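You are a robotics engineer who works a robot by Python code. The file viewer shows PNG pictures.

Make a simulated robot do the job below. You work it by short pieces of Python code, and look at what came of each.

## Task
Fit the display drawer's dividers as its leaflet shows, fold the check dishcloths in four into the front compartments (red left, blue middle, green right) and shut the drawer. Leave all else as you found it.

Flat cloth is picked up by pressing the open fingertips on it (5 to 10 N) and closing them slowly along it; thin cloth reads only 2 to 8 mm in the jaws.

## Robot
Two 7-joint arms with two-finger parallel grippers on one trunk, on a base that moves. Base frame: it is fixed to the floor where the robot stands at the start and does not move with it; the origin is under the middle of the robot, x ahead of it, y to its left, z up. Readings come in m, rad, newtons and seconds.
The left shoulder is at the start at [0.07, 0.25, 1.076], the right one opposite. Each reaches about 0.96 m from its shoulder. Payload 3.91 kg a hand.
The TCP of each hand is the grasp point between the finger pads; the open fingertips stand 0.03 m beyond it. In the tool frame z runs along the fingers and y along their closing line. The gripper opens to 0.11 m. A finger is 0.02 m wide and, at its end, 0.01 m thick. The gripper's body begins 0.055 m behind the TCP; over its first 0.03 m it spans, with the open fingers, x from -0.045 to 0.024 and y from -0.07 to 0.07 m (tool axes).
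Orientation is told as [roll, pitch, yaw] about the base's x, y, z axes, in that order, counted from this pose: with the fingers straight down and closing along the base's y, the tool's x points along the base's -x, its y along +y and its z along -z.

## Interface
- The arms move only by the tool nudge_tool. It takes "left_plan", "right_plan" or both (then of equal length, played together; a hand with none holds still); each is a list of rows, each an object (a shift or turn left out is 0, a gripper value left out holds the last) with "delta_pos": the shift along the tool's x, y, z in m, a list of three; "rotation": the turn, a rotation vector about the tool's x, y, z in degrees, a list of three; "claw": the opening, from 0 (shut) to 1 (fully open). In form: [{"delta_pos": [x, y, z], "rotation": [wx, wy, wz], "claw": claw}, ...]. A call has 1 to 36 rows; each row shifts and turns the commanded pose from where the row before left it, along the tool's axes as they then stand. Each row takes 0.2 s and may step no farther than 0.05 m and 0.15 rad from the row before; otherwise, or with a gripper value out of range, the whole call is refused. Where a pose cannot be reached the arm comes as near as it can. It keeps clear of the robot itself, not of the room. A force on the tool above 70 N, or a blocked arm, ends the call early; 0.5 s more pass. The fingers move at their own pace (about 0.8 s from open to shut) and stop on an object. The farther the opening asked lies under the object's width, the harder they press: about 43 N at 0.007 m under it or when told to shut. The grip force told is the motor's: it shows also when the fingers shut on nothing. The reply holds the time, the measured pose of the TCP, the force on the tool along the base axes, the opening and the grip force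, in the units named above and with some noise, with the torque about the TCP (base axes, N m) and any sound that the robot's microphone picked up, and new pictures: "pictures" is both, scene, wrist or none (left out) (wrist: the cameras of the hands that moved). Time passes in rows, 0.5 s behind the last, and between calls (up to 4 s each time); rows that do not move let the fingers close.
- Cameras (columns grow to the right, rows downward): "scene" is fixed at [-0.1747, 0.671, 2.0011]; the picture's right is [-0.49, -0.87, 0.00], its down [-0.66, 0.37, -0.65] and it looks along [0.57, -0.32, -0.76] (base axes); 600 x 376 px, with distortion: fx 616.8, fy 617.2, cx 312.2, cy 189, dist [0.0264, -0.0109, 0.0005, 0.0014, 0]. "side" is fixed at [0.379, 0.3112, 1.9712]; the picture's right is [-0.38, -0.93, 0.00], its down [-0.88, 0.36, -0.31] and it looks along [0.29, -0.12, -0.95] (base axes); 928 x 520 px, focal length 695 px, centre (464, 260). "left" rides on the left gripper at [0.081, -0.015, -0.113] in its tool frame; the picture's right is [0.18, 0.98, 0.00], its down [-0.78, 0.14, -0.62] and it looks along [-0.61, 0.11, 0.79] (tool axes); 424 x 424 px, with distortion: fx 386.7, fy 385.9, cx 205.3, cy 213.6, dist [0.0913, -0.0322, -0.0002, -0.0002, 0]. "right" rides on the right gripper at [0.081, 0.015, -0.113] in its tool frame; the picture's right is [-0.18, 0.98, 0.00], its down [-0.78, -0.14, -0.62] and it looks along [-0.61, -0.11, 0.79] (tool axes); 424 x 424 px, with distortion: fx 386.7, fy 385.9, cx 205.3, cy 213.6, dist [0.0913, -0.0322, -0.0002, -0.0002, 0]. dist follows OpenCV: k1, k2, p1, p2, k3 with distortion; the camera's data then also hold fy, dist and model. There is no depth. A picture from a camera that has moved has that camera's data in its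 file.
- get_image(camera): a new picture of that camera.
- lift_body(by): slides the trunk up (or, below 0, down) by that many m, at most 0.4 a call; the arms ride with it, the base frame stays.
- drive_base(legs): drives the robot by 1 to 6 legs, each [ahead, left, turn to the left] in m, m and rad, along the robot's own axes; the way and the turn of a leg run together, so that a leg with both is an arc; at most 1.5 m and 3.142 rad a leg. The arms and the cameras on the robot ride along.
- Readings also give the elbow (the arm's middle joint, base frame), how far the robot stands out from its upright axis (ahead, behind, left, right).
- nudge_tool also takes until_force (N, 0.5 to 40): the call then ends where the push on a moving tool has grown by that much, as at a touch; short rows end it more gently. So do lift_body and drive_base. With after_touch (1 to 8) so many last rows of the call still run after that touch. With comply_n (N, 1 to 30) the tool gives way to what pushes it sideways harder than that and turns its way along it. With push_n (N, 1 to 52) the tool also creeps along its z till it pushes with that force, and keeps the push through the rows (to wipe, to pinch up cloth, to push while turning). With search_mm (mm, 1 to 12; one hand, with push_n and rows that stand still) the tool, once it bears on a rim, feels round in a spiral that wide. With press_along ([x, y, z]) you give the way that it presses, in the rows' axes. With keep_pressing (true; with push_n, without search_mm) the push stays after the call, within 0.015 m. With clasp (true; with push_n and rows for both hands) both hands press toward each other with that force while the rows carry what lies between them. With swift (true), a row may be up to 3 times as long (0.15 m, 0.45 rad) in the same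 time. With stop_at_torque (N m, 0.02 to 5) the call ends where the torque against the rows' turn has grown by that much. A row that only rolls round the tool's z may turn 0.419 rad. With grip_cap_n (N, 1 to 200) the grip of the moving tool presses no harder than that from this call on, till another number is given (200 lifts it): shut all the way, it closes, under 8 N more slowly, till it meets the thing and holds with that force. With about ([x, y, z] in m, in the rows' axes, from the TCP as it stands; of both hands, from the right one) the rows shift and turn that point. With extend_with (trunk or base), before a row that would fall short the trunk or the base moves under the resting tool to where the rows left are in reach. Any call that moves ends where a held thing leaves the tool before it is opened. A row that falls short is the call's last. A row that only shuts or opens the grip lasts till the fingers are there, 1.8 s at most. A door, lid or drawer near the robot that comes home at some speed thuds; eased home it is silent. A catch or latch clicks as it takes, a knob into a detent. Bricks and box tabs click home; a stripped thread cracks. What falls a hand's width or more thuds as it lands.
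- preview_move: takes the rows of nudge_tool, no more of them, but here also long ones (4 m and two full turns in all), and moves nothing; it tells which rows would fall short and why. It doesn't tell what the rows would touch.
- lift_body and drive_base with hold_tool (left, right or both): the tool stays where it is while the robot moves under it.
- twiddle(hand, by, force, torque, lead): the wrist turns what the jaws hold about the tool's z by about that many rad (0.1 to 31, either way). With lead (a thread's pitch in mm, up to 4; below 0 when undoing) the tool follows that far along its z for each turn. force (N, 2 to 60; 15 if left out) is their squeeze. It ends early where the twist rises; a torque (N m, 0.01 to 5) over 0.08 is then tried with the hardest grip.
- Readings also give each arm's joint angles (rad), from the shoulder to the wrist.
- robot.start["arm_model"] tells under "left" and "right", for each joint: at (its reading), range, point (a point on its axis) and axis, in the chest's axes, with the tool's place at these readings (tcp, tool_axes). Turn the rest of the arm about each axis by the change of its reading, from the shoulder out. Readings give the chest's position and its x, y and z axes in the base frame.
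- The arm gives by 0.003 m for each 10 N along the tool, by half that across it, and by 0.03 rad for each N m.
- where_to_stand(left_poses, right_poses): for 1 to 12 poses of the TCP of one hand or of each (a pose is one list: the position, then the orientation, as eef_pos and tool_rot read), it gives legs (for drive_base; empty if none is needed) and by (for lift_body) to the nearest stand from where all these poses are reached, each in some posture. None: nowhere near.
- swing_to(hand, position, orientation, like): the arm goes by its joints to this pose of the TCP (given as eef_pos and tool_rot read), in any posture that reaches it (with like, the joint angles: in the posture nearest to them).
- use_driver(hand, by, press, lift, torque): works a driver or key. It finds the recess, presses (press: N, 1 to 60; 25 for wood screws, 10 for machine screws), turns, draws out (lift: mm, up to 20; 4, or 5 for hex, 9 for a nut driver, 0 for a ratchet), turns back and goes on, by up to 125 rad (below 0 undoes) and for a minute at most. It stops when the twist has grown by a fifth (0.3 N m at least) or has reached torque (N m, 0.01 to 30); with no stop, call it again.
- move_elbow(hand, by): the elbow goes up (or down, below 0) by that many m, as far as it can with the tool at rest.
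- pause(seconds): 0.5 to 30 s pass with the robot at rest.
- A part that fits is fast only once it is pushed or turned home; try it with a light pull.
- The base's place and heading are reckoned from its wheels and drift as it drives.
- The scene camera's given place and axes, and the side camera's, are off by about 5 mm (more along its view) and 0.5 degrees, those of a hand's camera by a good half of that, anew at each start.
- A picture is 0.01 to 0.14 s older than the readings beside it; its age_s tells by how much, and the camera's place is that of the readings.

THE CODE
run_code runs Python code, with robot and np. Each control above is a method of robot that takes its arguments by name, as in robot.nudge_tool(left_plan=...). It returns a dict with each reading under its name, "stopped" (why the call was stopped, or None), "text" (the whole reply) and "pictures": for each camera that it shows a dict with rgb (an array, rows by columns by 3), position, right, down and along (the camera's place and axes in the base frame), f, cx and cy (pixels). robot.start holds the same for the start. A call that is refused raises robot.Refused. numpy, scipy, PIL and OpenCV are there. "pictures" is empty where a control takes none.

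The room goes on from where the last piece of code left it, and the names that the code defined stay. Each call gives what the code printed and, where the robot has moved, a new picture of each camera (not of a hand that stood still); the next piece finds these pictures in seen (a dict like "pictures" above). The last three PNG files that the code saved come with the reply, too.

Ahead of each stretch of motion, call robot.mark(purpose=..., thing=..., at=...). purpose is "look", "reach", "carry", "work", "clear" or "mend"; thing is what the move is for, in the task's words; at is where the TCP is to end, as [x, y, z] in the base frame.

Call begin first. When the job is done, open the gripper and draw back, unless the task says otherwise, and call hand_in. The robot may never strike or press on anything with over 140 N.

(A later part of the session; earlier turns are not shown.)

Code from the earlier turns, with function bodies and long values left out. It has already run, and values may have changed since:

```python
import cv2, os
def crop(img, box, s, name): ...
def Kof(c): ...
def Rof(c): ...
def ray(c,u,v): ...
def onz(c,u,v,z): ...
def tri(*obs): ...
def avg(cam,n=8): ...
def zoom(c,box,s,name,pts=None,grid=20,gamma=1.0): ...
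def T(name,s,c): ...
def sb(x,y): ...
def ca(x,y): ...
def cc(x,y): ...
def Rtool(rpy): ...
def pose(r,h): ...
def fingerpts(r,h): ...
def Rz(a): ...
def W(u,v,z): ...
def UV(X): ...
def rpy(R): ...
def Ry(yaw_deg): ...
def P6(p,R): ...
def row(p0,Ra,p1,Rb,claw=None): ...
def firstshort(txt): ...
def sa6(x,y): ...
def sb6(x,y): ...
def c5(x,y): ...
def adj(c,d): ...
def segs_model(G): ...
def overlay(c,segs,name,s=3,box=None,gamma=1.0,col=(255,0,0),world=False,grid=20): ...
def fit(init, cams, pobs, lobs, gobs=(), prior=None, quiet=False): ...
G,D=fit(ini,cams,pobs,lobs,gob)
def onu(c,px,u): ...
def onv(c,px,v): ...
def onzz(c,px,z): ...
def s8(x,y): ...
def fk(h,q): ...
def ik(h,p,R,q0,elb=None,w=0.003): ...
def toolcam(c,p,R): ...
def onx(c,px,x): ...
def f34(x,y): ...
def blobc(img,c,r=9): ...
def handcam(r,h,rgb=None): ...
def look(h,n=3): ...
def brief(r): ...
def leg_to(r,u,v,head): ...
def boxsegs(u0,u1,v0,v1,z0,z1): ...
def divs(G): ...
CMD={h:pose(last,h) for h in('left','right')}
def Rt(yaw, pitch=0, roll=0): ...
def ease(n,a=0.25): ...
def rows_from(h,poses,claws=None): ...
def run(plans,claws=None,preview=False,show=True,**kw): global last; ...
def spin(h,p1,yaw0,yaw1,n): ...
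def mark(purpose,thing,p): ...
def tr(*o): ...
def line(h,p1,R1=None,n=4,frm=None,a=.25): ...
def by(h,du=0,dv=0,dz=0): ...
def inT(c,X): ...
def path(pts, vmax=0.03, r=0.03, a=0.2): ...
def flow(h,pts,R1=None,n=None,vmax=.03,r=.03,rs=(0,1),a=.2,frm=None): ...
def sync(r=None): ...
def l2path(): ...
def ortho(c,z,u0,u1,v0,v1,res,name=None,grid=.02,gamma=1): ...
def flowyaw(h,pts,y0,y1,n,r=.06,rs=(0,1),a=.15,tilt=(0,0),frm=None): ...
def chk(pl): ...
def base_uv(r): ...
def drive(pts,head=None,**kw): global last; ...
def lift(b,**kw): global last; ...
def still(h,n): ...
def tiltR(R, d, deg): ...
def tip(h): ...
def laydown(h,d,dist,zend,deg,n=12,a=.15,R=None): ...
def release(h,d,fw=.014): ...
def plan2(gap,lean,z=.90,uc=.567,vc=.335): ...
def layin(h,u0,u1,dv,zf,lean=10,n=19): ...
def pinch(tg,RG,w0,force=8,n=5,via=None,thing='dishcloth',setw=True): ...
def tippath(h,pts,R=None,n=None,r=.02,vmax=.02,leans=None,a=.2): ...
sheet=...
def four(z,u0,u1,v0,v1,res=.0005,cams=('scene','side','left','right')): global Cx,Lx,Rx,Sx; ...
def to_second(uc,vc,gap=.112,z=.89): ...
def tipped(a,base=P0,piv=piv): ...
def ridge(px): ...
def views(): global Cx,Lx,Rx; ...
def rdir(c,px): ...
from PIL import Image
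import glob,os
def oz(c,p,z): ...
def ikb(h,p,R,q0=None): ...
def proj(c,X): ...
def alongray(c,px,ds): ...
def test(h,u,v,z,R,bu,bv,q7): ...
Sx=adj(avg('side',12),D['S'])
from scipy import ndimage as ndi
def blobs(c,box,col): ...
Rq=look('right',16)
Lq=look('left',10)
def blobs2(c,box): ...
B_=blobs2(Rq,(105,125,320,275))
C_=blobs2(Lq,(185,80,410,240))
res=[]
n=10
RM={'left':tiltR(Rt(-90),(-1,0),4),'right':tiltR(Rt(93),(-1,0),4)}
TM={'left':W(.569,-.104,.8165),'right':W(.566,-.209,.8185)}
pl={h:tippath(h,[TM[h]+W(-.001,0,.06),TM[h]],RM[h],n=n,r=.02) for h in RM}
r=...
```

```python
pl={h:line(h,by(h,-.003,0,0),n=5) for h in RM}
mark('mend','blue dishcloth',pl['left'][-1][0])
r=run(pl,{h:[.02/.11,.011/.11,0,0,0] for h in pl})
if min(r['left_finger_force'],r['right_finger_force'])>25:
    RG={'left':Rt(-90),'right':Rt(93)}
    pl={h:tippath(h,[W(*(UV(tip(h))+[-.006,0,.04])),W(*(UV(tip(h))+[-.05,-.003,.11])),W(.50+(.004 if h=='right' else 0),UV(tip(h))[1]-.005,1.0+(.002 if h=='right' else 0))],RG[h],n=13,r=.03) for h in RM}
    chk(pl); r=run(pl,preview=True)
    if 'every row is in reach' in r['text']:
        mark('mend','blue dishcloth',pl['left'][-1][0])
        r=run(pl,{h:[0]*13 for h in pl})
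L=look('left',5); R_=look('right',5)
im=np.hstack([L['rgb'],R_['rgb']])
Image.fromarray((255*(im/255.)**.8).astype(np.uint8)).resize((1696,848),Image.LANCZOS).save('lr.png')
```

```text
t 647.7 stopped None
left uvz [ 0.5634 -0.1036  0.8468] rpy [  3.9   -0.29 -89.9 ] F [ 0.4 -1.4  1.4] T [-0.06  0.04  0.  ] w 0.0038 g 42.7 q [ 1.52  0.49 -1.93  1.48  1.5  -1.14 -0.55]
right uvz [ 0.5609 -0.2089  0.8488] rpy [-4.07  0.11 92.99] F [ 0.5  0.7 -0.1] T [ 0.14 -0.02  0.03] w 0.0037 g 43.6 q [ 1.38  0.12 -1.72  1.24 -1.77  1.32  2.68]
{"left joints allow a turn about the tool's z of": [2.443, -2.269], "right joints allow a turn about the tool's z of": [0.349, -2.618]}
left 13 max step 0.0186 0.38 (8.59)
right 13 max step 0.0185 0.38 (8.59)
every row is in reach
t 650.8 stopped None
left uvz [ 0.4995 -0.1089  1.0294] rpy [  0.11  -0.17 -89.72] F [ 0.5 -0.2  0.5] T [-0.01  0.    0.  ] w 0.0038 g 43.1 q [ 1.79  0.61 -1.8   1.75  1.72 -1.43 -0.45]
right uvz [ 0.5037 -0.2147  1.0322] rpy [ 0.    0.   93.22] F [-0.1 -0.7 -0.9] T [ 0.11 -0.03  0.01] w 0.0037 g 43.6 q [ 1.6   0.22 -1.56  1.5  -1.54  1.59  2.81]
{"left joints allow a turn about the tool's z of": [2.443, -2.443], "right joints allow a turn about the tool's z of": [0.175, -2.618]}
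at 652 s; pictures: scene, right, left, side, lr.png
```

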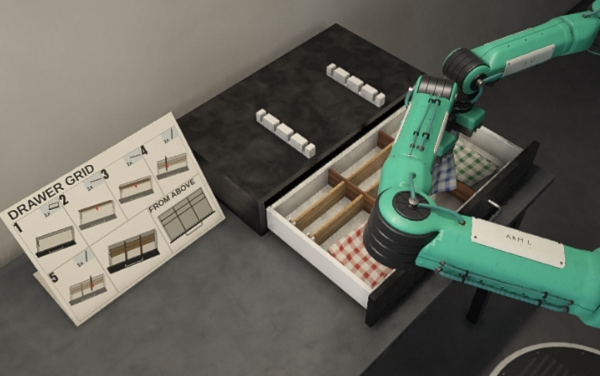

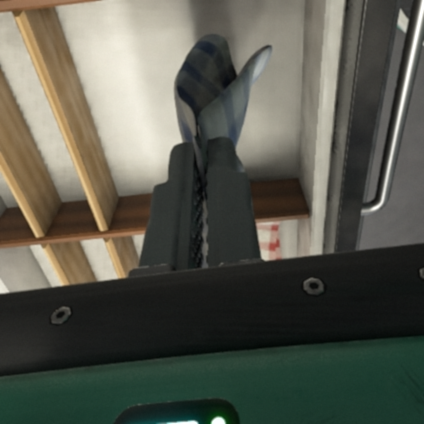

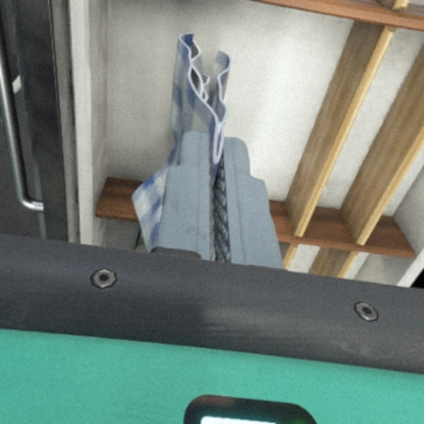

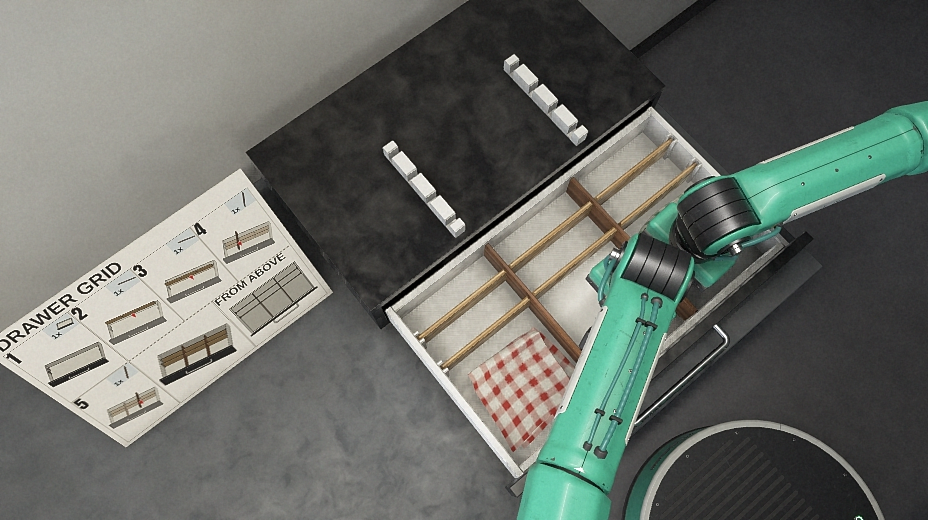

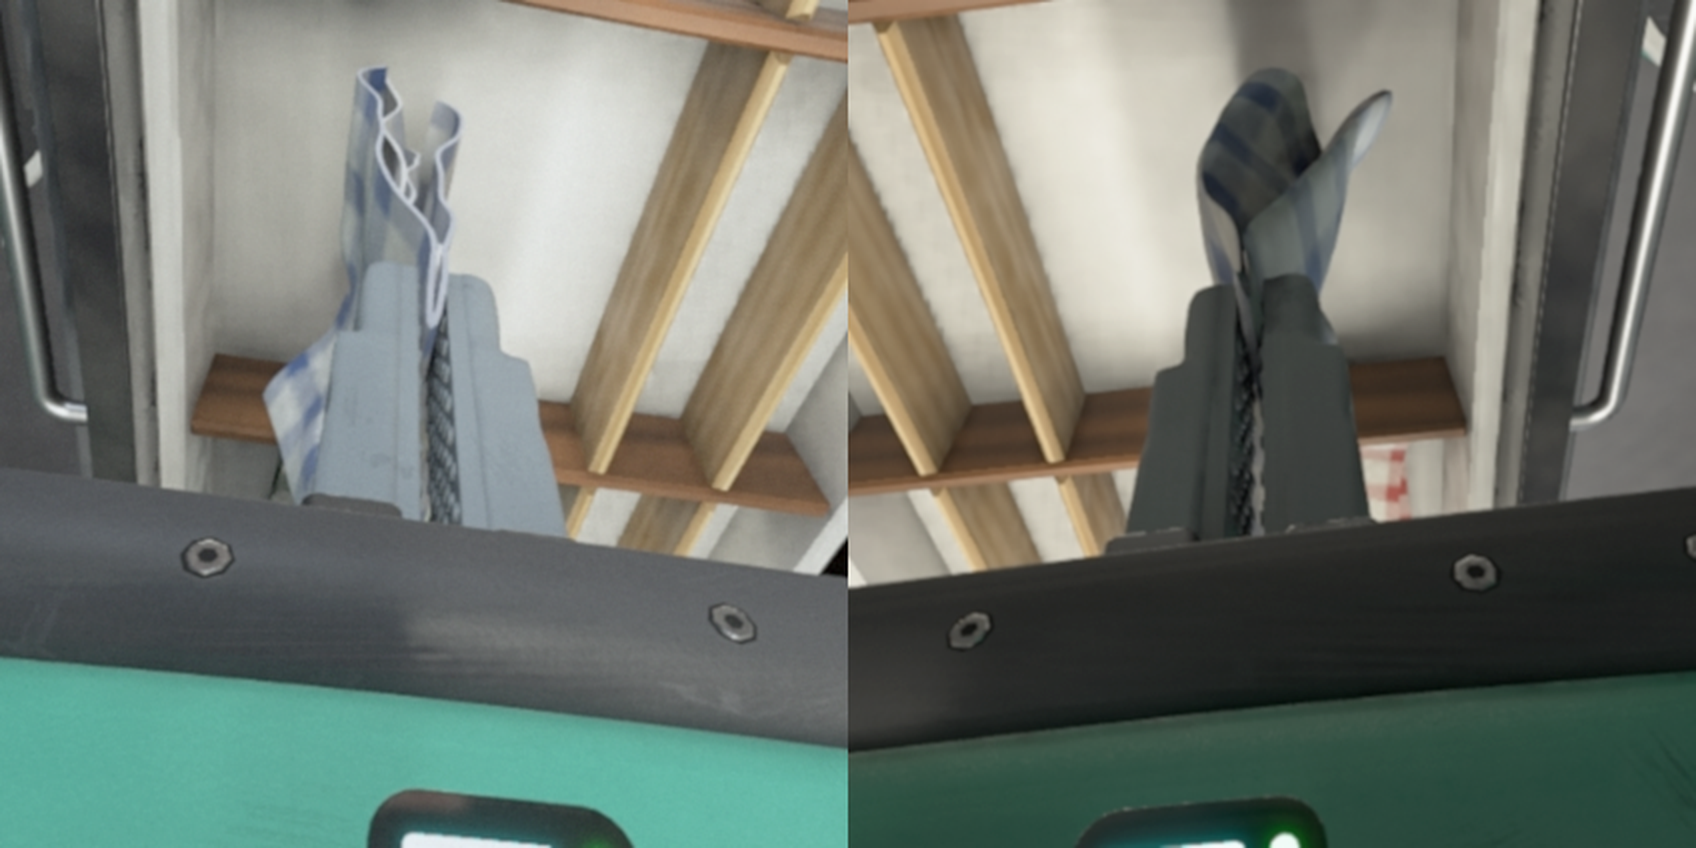

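```python
L=look('left',12); R_=look('right',16); Cx=adj(avg('scene',10),D['C'])
zoom(L,(140,15,270,185),6,'b.png',gamma=1.0); zoom(R_,(155,15,285,185),6,'c.png',gamma=.5); zoom(Cx,(415,135,480,210),12,'z.png',gamma=.7,grid=10)
ims=[Image.open(f).copy() for f in('b.png','c.png')]; sheet(ims,'a.png'); os.remove('b.png'); os.remove('c.png')
```

```text
at 652 s; pictures: z.png, a.png
```

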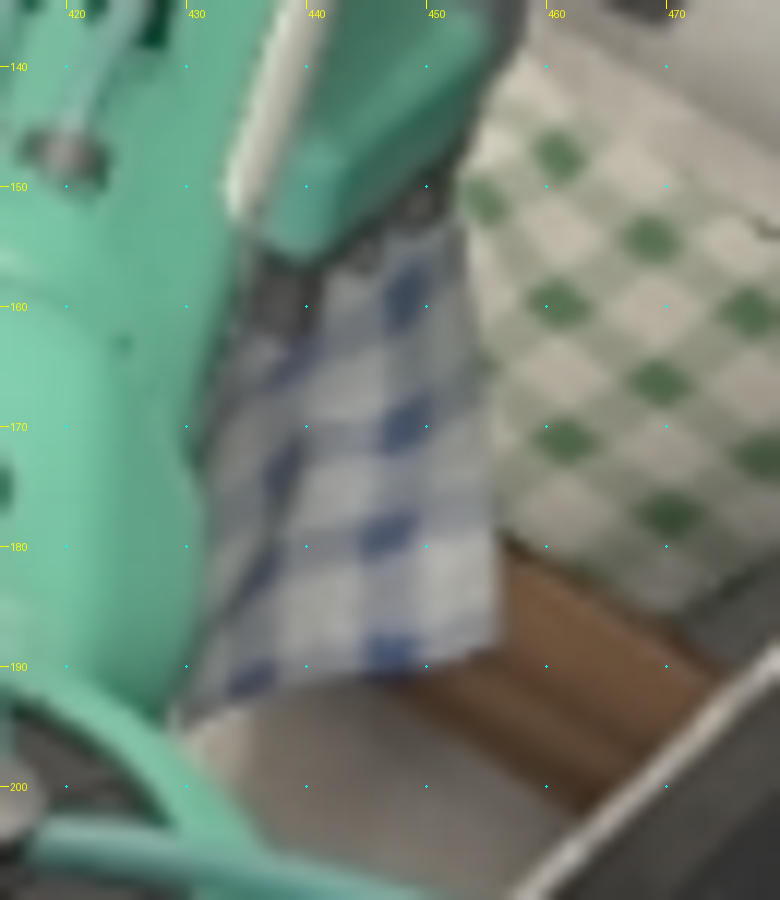

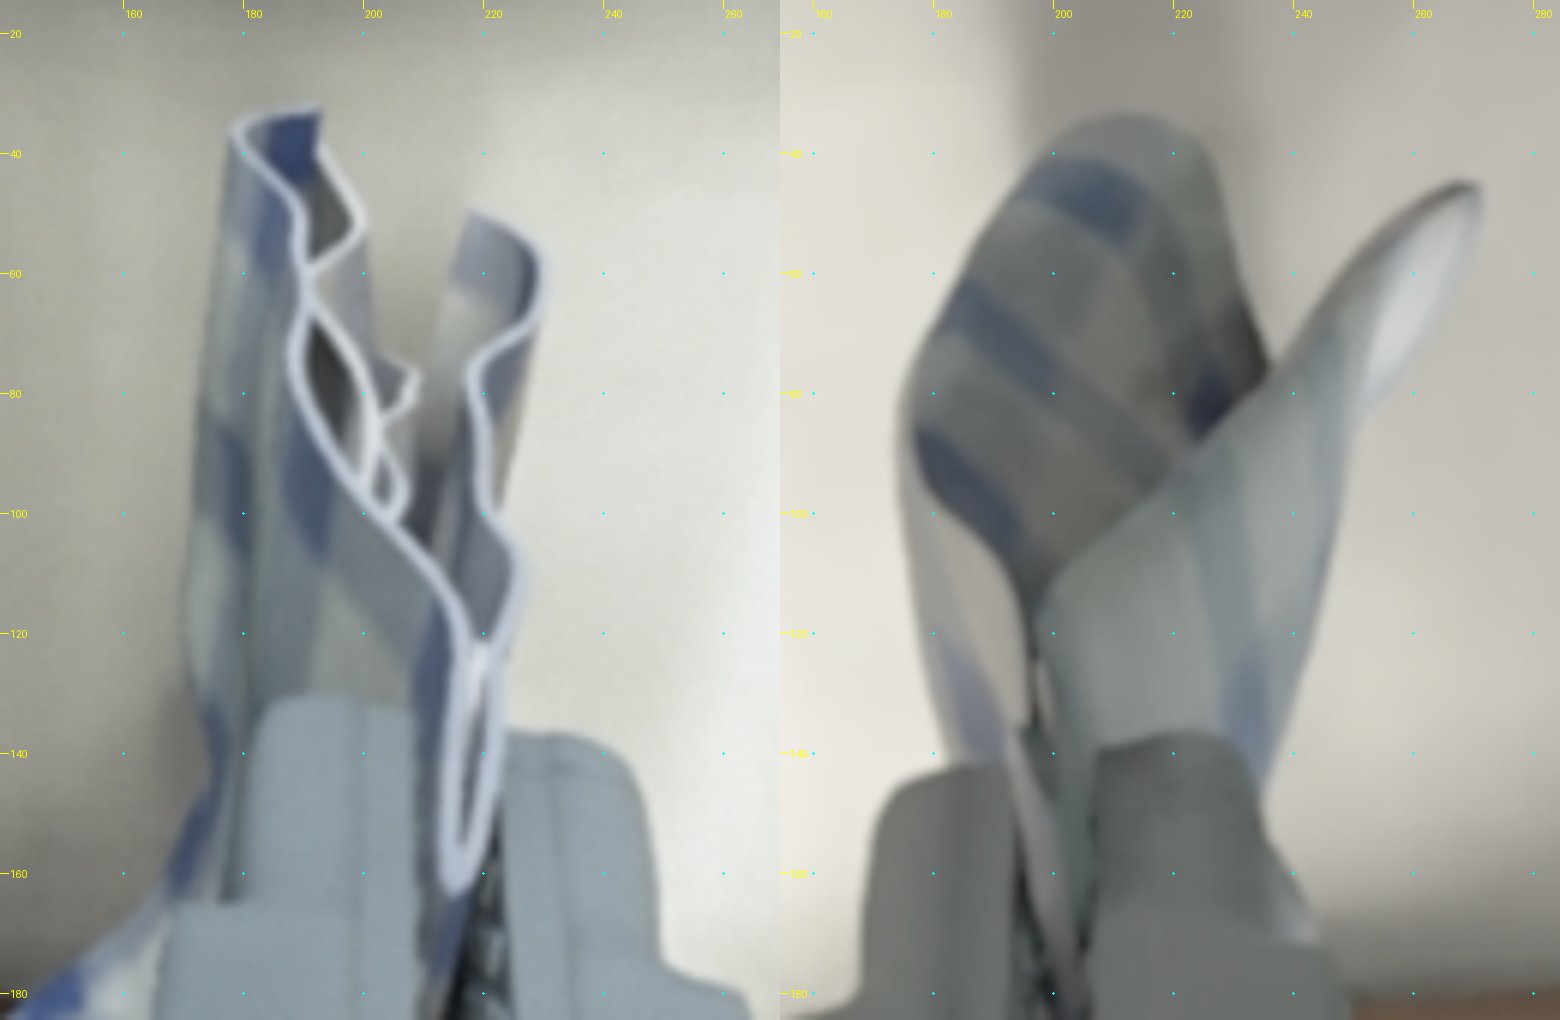

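```python
sync(); n=8
pl={h:tippath(h,[W(.475+du,UV(tip(h))[1]-.004,.975+dz)],tiltR(RG[h],(1,0),28),n=n) for h,du,dz in(('left',0,0),('right',.004,.002))}
chk(pl); r=run(pl,preview=True)
if 'every row is in reach' in r['text']:
    mark('mend','blue dishcloth',pl['left'][-1][0])
    r=run(pl,{h:[0]*n for h in pl})
    L2=look('left',10); R2=look('right',12)
    zoom(L2,(170,20,390,260),4,'b.png',gamma=1.0); zoom(R2,(40,20,260,260),4,'c.png',gamma=.6)
    ims=[Image.open(f).copy() for f in('b.png','c.png')]; sheet(ims,'a.png'); os.remove('b.png'); os.remove('c.png')
```

```text
left 8 max step 0.0049 4.33 (8.59)
right 8 max step 0.005 4.31 (8.59)
every row is in reach
t 653.6 stopped None
left uvz [ 0.489  -0.1133  1.0019] rpy [-28.07   0.11 -90.18] F [0.3 0.  0.5] T [-0.03 -0.09  0.01] w 0.0038 g 42.9 q [ 1.67  0.49 -1.8   1.45  2.07 -1.7  -0.64]
right uvz [ 0.4925 -0.2183  1.0031] rpy [27.73 -1.26 92.71] F [ 0.1 -0.1 -0.2] T [ 0.01 -0.06 -0.01] w 0.0037 g 42.7 q [ 1.54  0.14 -1.59  1.21 -1.17  1.76  2.63]
{"left joints allow a turn about the tool's z of": [2.443, -2.443], "right joints allow a turn about the tool's z of": [0.349, -2.618]}
at 654 s; pictures: scene, right, left, side, a.png
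```

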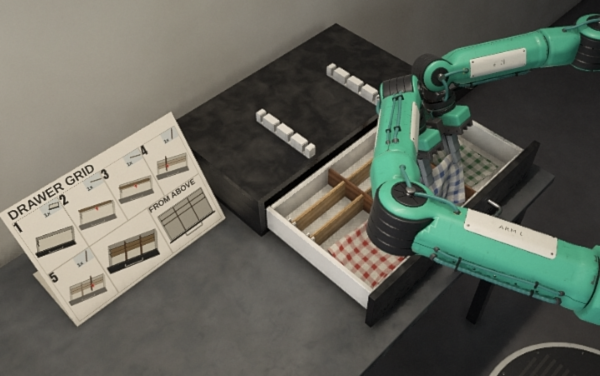

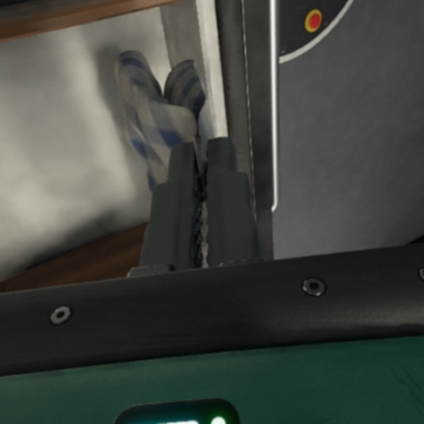

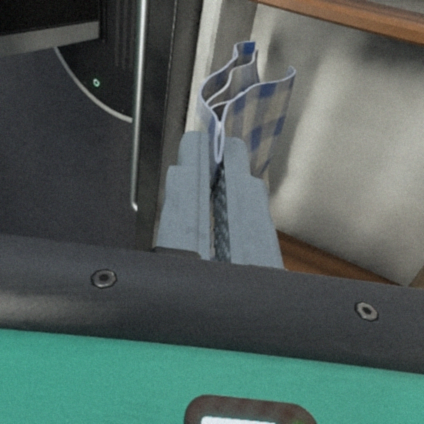

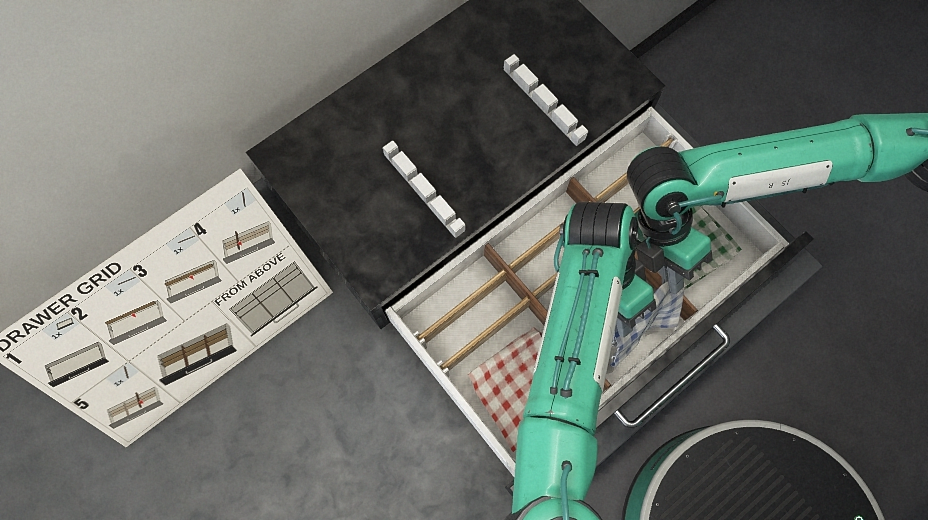

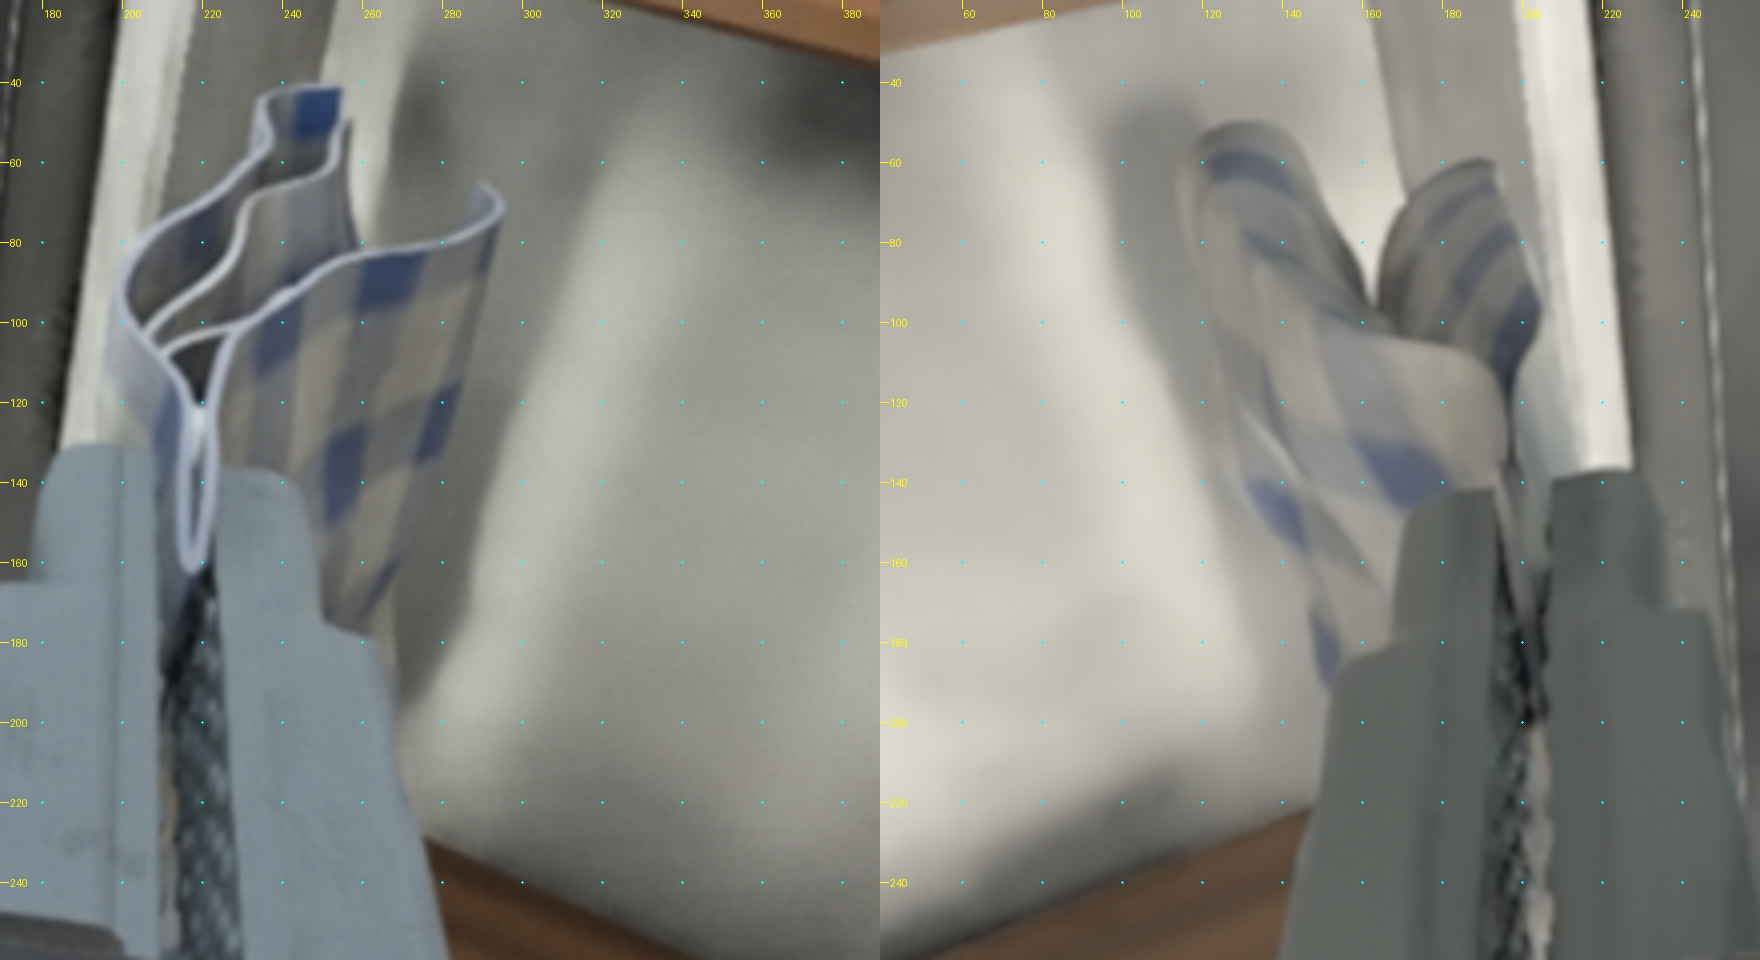

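```python
for n_,c,px,z in [('L far corner',L2,(290,66),.853),('L near corner',L2,(254,42),.853),('L far mid',L2,(268,160),.853),('R far corner',R2,(128,51),.855),('R near corner',R2,(191,60),.858),('R far mid',R2,(150,190),.855)]:
    print(n_,onzz(c,px,z))
ims=[]
for c in (L2,R2): ortho(c,.872,.38,.64,-.29,-.04,.0005,'a.png',grid=.02); ims.append(Image.open('a.png').copy())
for c in (L,R_): ortho(c,.872,.38,.64,-.29,-.04,.0005,'a.png',grid=.02); ims.append(Image.open('a.png').copy())
sheet(ims,'a.png')
```

```text
L far corner [ 0.4666 -0.1034  0.853 ]
L near corner [ 0.4394 -0.0965  0.853 ]
L far mid [ 0.4719 -0.1699  0.853 ]
R far corner [ 0.4666 -0.2362  0.855 ]
R near corner [ 0.4262 -0.2219  0.858 ]
R far mid [ 0.475  -0.1343  0.855 ]
at 654 s; pictures: a.png
```

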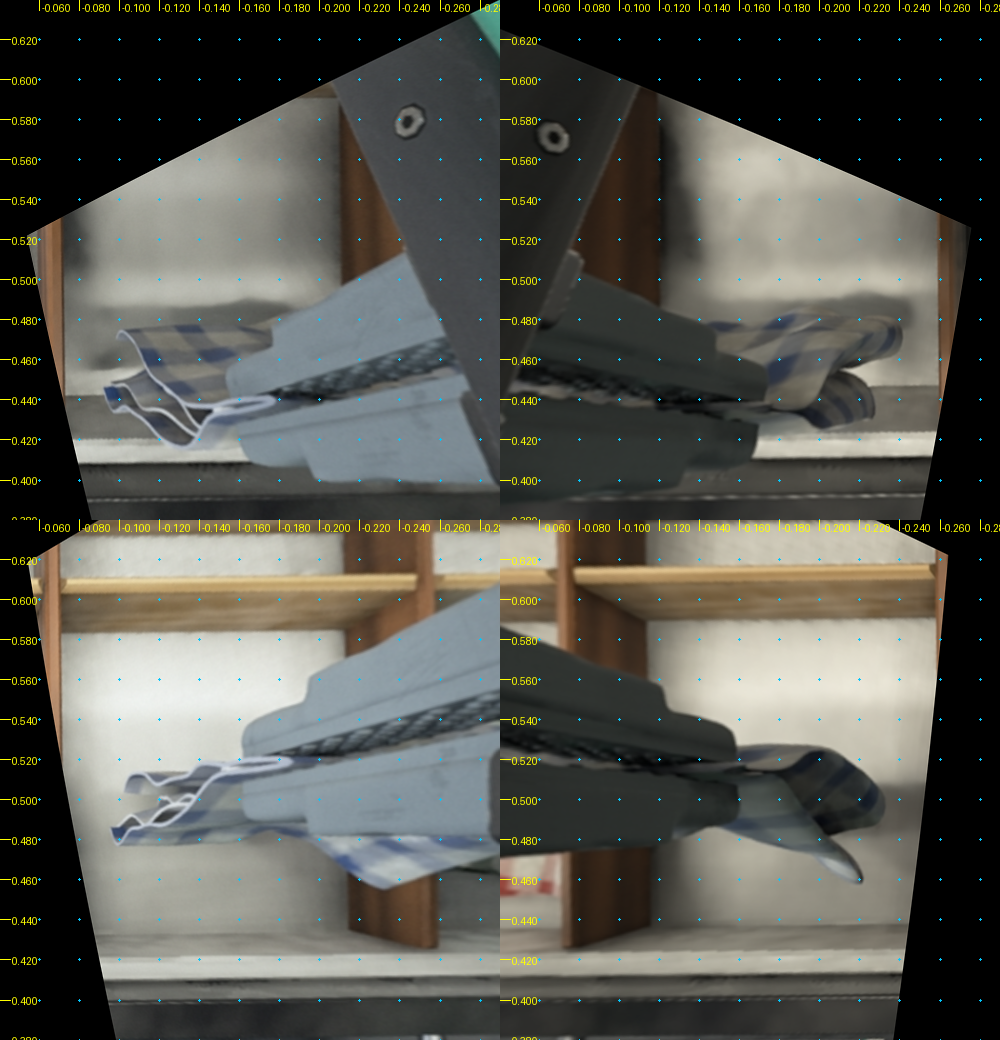

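```python
sync(); n=20; pl={}
for h,du,dz in(('left',0,0),('right',.004,.002)):
    t0=UV(tip(h)); v=t0[1]
    q,s,_=path([W(*t0),W(.450+du,v,.945+dz),W(.453+du,v,.929+dz),W(.497+du,v,.913+dz),W(.570+du,v,.824+dz)],r=.01)
    out=[]
    for e in ease(n,.15):
        t=np.array([np.interp(e*s[-1],s,q[:,k]) for k in range(3)]); k=np.clip((e-.42)/.45,0,1)
        Rn=tiltR(RG[h],(1,0),28-24*k); out.append((t-.03*Rn[:,2],Rn))
    pl[h]=out
chk(pl); r=run(pl,preview=True)
print([ (round(float(UV(p+.03*R[:,2])[0]),3),round(float(UV(p+.03*R[:,2])[2]),3),round(float(np.degrees(np.arccos(-R[2,2]))))) for p,R in pl['left']])
if 'every row is in reach' in r['text']:
    mark('mend','blue dishcloth',pl['left'][-1][0])
    r=run(pl,{h:[0]*n for h in pl})
    L=look('left',4); R_=look('right',4)
    im=np.hstack([L['rgb'],R_['rgb']])
    Image.fromarray((255*(im/255.)**.8).astype(np.uint8)).resize((1696,848),Image.LANCZOS).save('lr.png')
```

```text
left 20 max step 0.0125 3.11 (8.59)
right 20 max step 0.0124 3.11 (8.59)
every row is in reach
[(0.473, 0.973, 28), (0.469, 0.968, 28), (0.462, 0.96, 28), (0.454, 0.95, 28), (0.451, 0.939, 28), (0.457, 0.928, 28), (0.469, 0.923, 28), (0.48, 0.919, 28), (0.492, 0.914, 27), (0.502, 0.907, 24), (0.51, 0.897, 21), (0.518, 0.888, 18), (0.526, 0.878, 14), (0.534, 0.868, 11), (0.542, 0.859, 8), (0.55, 0.849, 5), (0.557, 0.839, 4), (0.564, 0.831, 4), (0.568, 0.826, 4), (0.57, 0.824, 4)]
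t 658.6 stopped None
left uvz [ 0.5716 -0.1128  0.8545] rpy [ -4.07   0.   -90.12] F [ 0.8 -0.   1.1] T [-0.01  0.14 -0.01] w 0.0038 g 43.3 q [ 1.51  0.43 -1.89  1.34  1.65 -1.27 -0.68]
right uvz [ 0.5761 -0.2176  0.8562] rpy [ 4.13 -0.29 92.76] F [-0.2 -0.6 -0.6] T [0.07 0.03 0.01] w 0.0037 g 42.9 q [ 1.42  0.08 -1.75  1.08 -1.55  1.37  2.52]
{"left joints allow a turn about the tool's z of": [2.269, -2.443], "right joints allow a turn about the tool's z of": [0.349, -2.618]}
at 659 s; pictures: scene, right, left, side, lr.png
```

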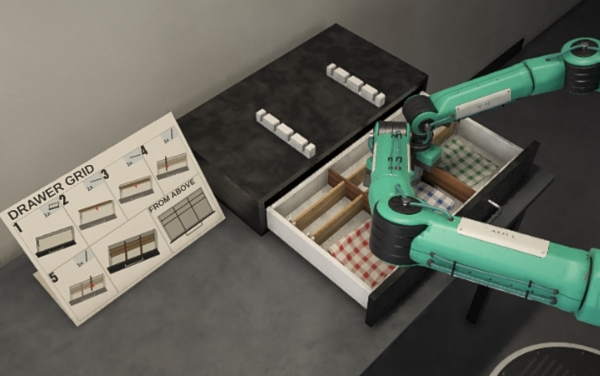

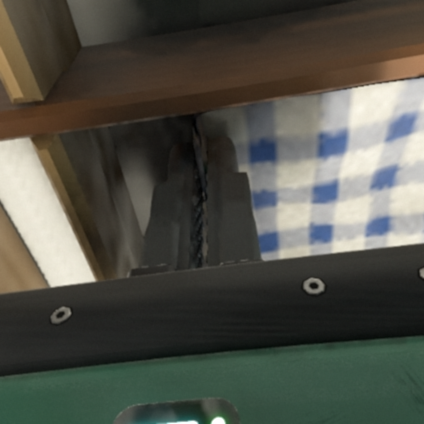

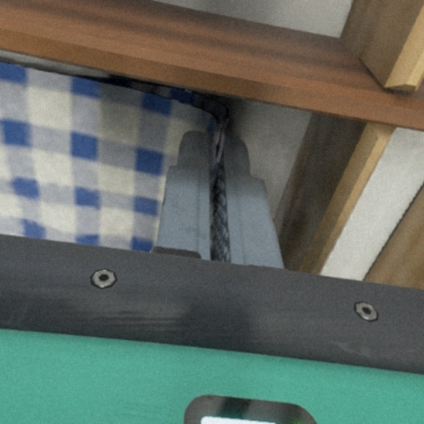

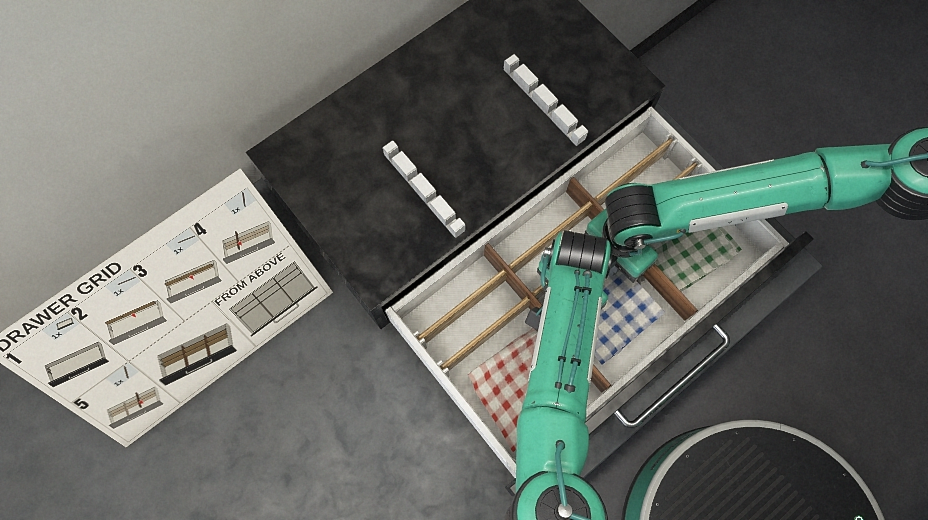

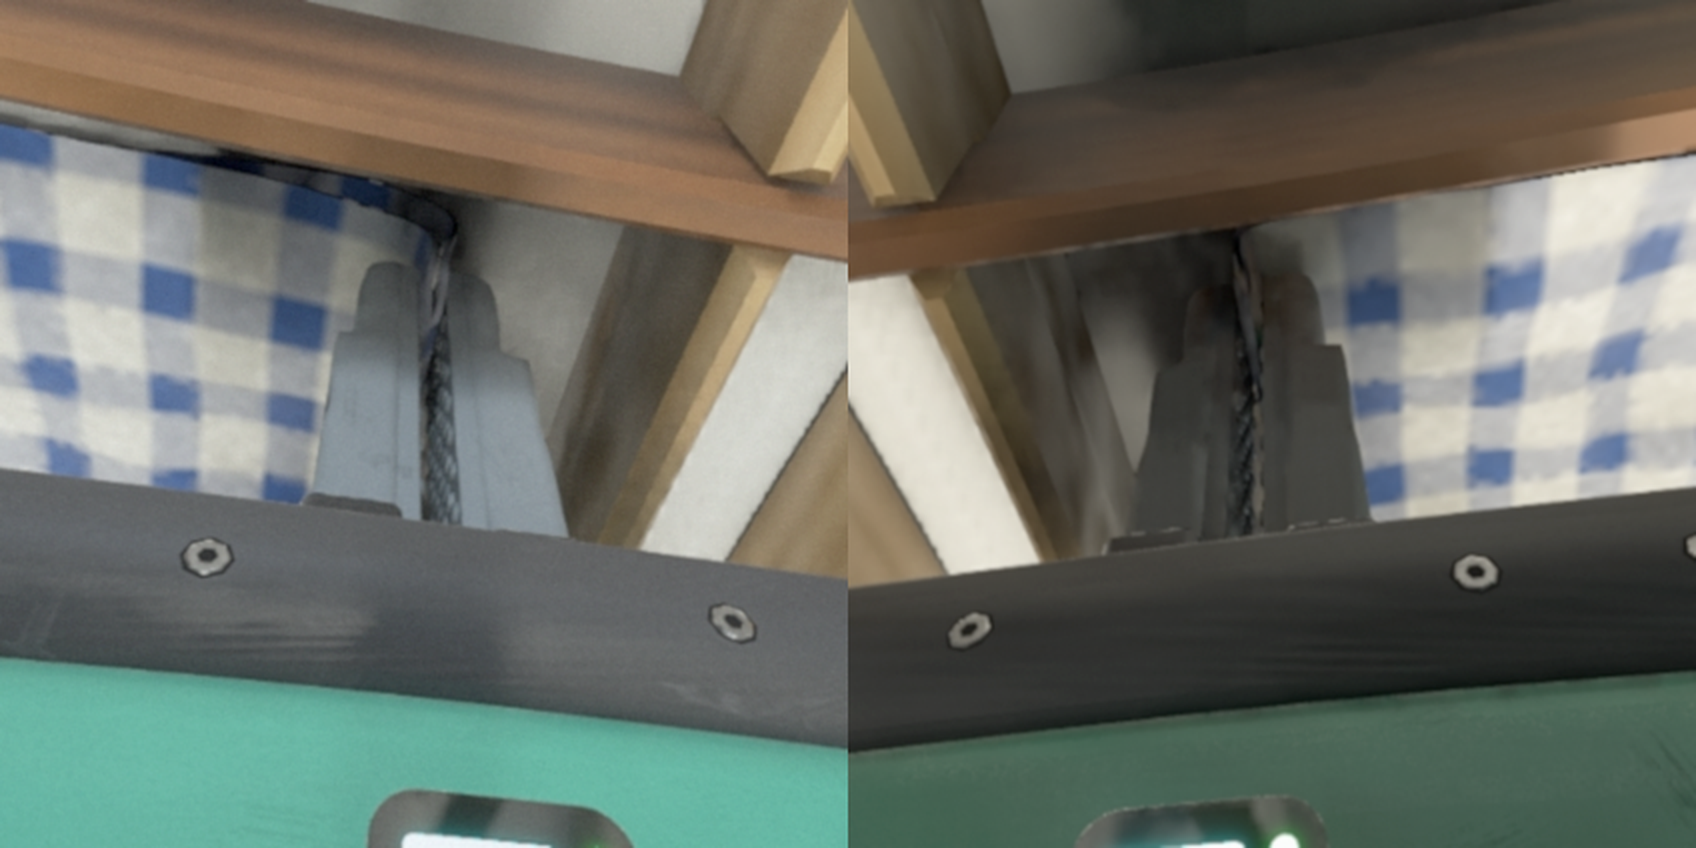

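```python
pl={}
for h in('left','right'):
    p,R=CMD[h]
    a=[(p,R),(p,R),(p+W(.001,0,.007),R),(p+W(.003,0,.018),R)]
    end=W(.47,-.09,.99) if h=='left' else W(.50,-.40,1.0)
    pl[h]=a+flow(h,[p+W(.003,0,.075),end],Rt(-90) if h=='left' else Rt(97),n=13,frm=a[-1],rs=(.3,1),r=.04)
cl={h:[.012/.11,.017/.11,None,None,None,None,None,.04/.11,.07/.11,.1/.11]+[None]*7 for h in pl}
chk(pl)
r=run(pl,preview=True)
if 'every row is in reach' in r['text']:
    mark('clear','blue dishcloth',pl['left'][-1][0])
    r=run(pl,cl)
    Lq=look('left',8); Rq=look('right',8); Cx=adj(avg('scene',10),D['C']); Sx=adj(avg('side',10),D['S'])
    im=np.hstack([Lq['rgb'],Rq['rgb']])
    Image.fromarray(im).resize((1696,848),Image.LANCZOS).save('lr.png')
```

```text
left 17 max step 0.0164 0.54 (8.59)
right 17 max step 0.0243 0.76 (8.59)
every row is in reach
t 663.1 stopped None
left uvz [ 0.4698 -0.0905  0.99  ] rpy [ -0.4    0.   -90.01] F [ 0.4 -0.   0.9] T [-0.02  0.03 -0.01] w 0.1005 g 0.2 q [ 1.75  0.67 -1.85  1.86  1.66 -1.37 -0.42]
right uvz [ 0.4996 -0.3994  0.9999] rpy [ 0.11 -0.17 96.77] F [ 0.1 -0.9 -1.2] T [0.11 0.01 0.  ] w 0.0998 g 0.0 q [ 1.64  0.64 -1.68  1.76 -1.53  1.49  2.57]
{"left joints allow a turn about the tool's z of": [2.443, -3.665], "right joints allow a turn about the tool's z of": [0.349, -5.411]}
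at 663 s; pictures: scene, right, left, side, lr.png
```

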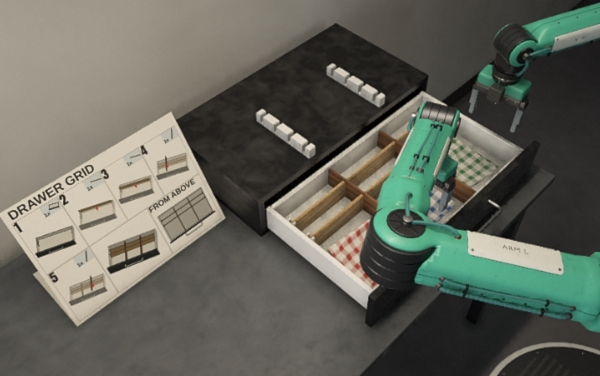

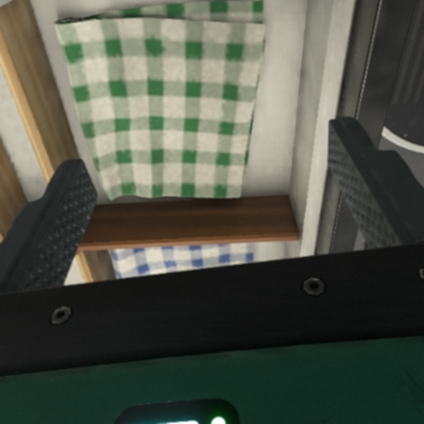

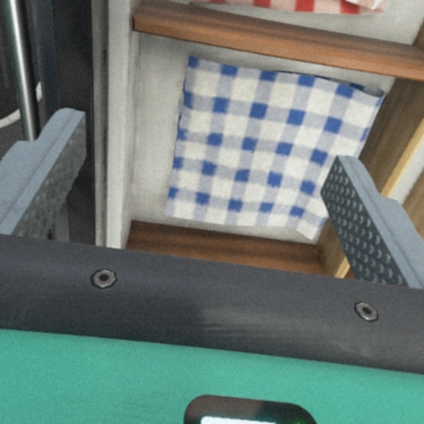

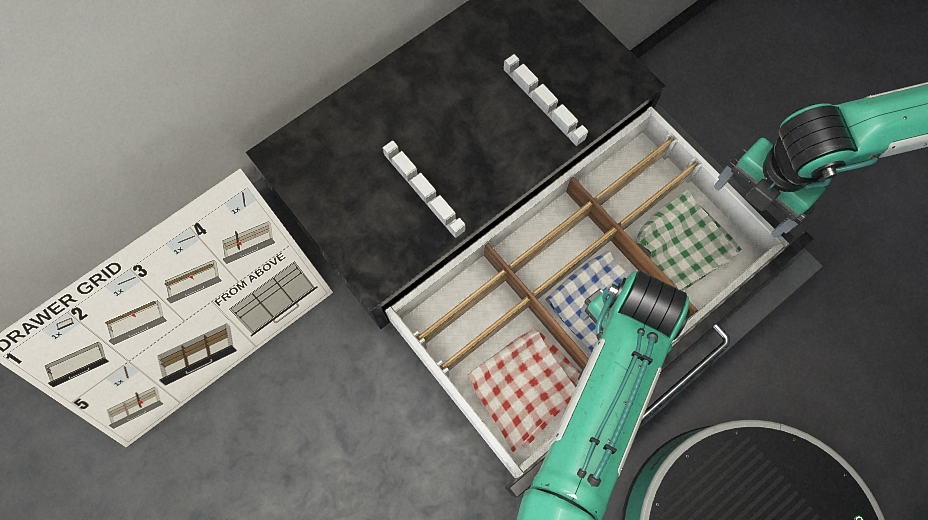

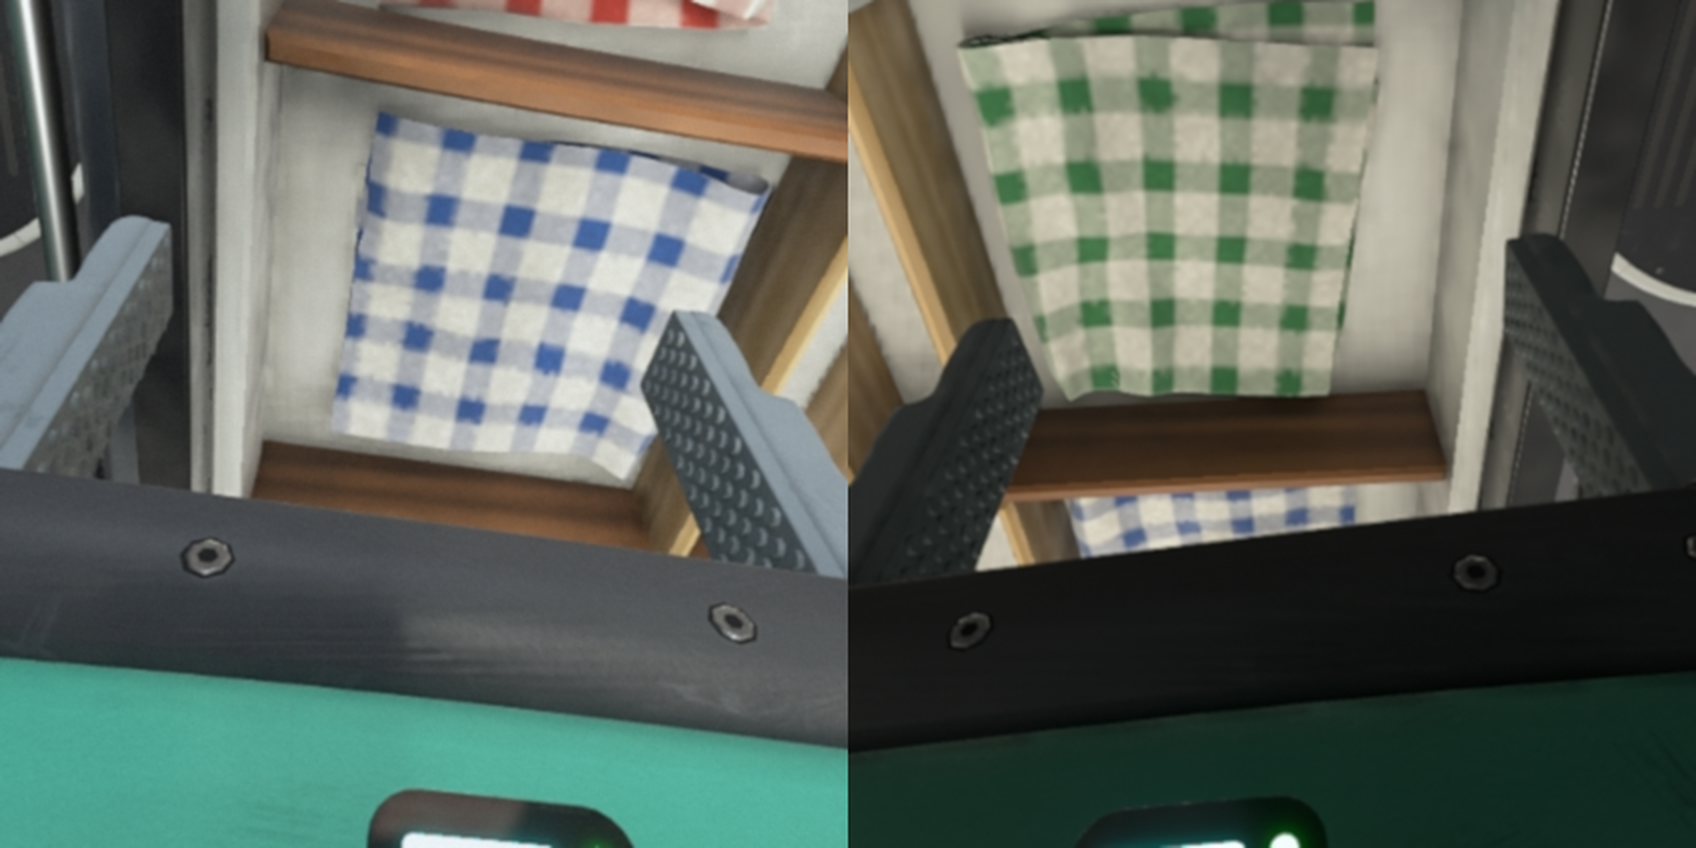

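```python
def blobsg(c,box,up=1,lo=25,hi=700):
    im=c['rgb'][box[1]:box[3],box[0]:box[2]].astype(float)
    if up>1: im=cv2.resize(im,None,fx=up,fy=up,interpolation=cv2.INTER_CUBIC)
    s=im.sum(2)+1; m=(im[...,1]-im[...,0])/s
    th=.55*np.percentile(m,99.5); lab,n=ndi.label(m>th); out=[]
    for i in range(1,n+1):
        k=lab==i
        if lo<k.sum()<hi: y,x=ndi.center_of_mass(k); out.append(((x+.5)/up-.5+box[0],(y+.5)/up-.5+box[1]))
    return out
zoom(Sx,(625,180,755,300),8,'z.png',grid=0)
# offset between the hand frame and the side camera, from the cross divider's top front end
G1=blobsg(Rq,(55,25,270,200)); G2=blobsg(Sx,(640,192,738,286),6,200,4000); print(len(G1),len(G2))
S2=dict(Sx); S2['position']=Sx['position']+W(.007,.015,0)
res=[]
for b_ in G1:
    cand=[tr((S2,a),(Rq,b_)) for a in G2]; cand=[(X,e[0]) for X,e in cand if .80<X[2]<.85 and e[0]<.004]
    if cand: res.append(min(cand,key=lambda t:abs(t[0][2]-.818)))
res.sort(key=lambda t:(-round(t[0][0]/.03+.3),-t[0][1]))
for X,e in res: print(X,e)
print('divider top, front end',tr((S2,(696,312)),(Rq,(298,236))),' floor corner',tr((S2,(677,318)),(Rq,(290,196))))
```

```text
23 24
[ 0.5935 -0.3478  0.826 ] 0.0006
[ 0.5934 -0.375   0.8212] 0.0009
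[ 0.5909 -0.4044  0.8212] 0.0011
[ 0.5472 -0.2874  0.8273] 0.0002
[ 0.5731 -0.2902  0.8262] 0.0003
[ 0.5721 -0.3197  0.8214] 0.0007
[ 0.5679 -0.3483  0.8198] 0.0007
[ 0.5657 -0.3769  0.8186] 0.0007
[ 0.5639 -0.4048  0.8137] 0.001
[ 0.5208 -0.2834  0.8219] 0.0003
[ 0.5177 -0.3102  0.809 ] 0.0001
[ 0.5442 -0.3161  0.8161] 0.0007
[ 0.5421 -0.3434  0.8084] 0.0005
[ 0.539  -0.3725  0.8074] 0.0006
[ 0.5357 -0.4027  0.8082] 0.0008
[ 0.489  -0.2928  0.8403] 0.0021
[ 0.4875 -0.3066  0.8093] 0.0002
[ 0.5135 -0.3399  0.8073] 0.0002
[ 0.5095 -0.3694  0.806 ] 0.0004
[ 0.5068 -0.3993  0.8079] 0.0006
[ 0.4838 -0.3361  0.8093] 0.0
[ 0.4802 -0.3658  0.8071] 0.0001
[ 0.4769 -0.3963  0.807 ] 0.0001
divider top, front end (array([ 0.4265, -0.2576,  0.8619]), [0.0004, 0.0004])  floor corner (array([ 0.43  , -0.2531,  0.7982]), [0.0083, 0.0083])
at 663 s; pictures: z.png
```

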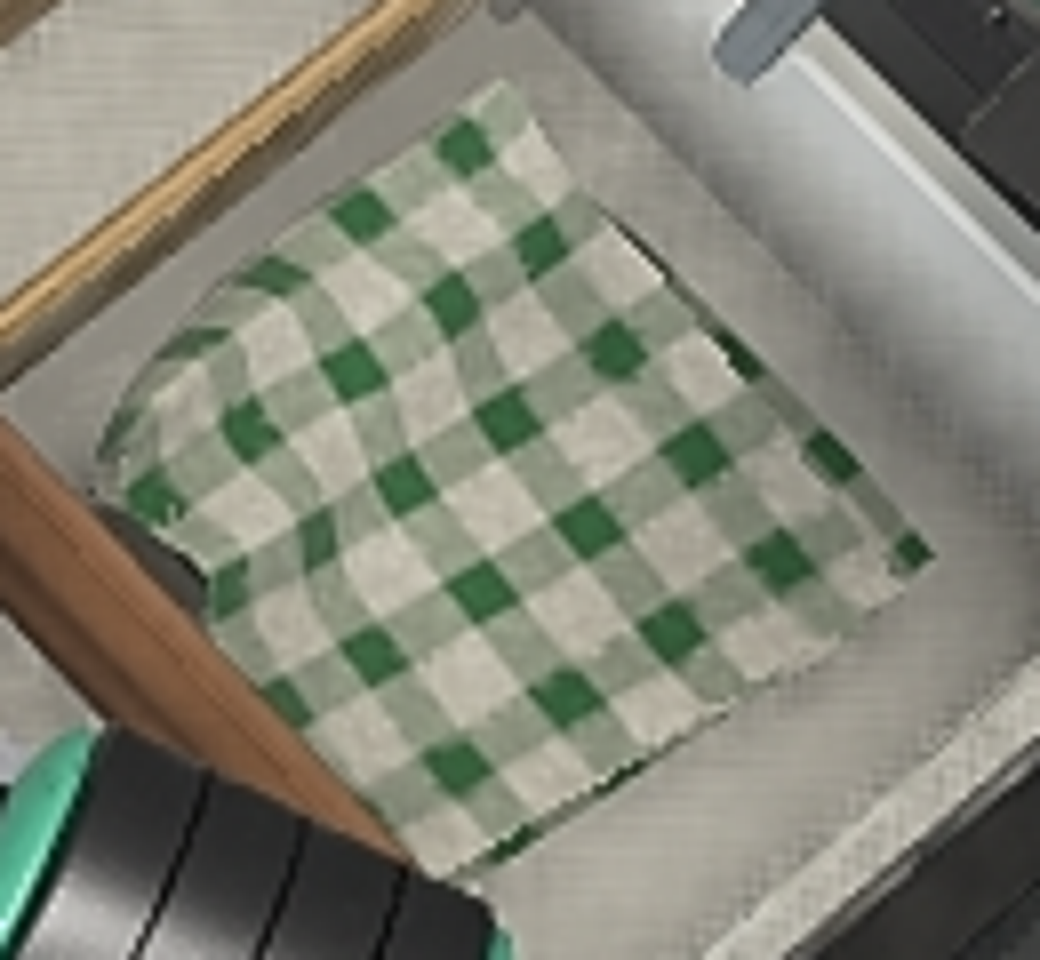

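```python
ims=[]
for z in (.90,.84): ortho(Lq,z,.32,.46,-.30,-.04,.0003,'a.png',grid=.02); ims.append(Image.open('a.png').copy())
sheet(ims,'a.png')
ortho(Sx,.84,.30,.44,-.32,-.02,.0003,'b.png',grid=.02)
print(tr((Sx,(627,424)),(Cx,(442,262))))
```

```text
(array([ 0.3596, -0.0644,  0.8513]), [0.0009, 0.0009])
at 663 s; pictures: a.png, b.png
```

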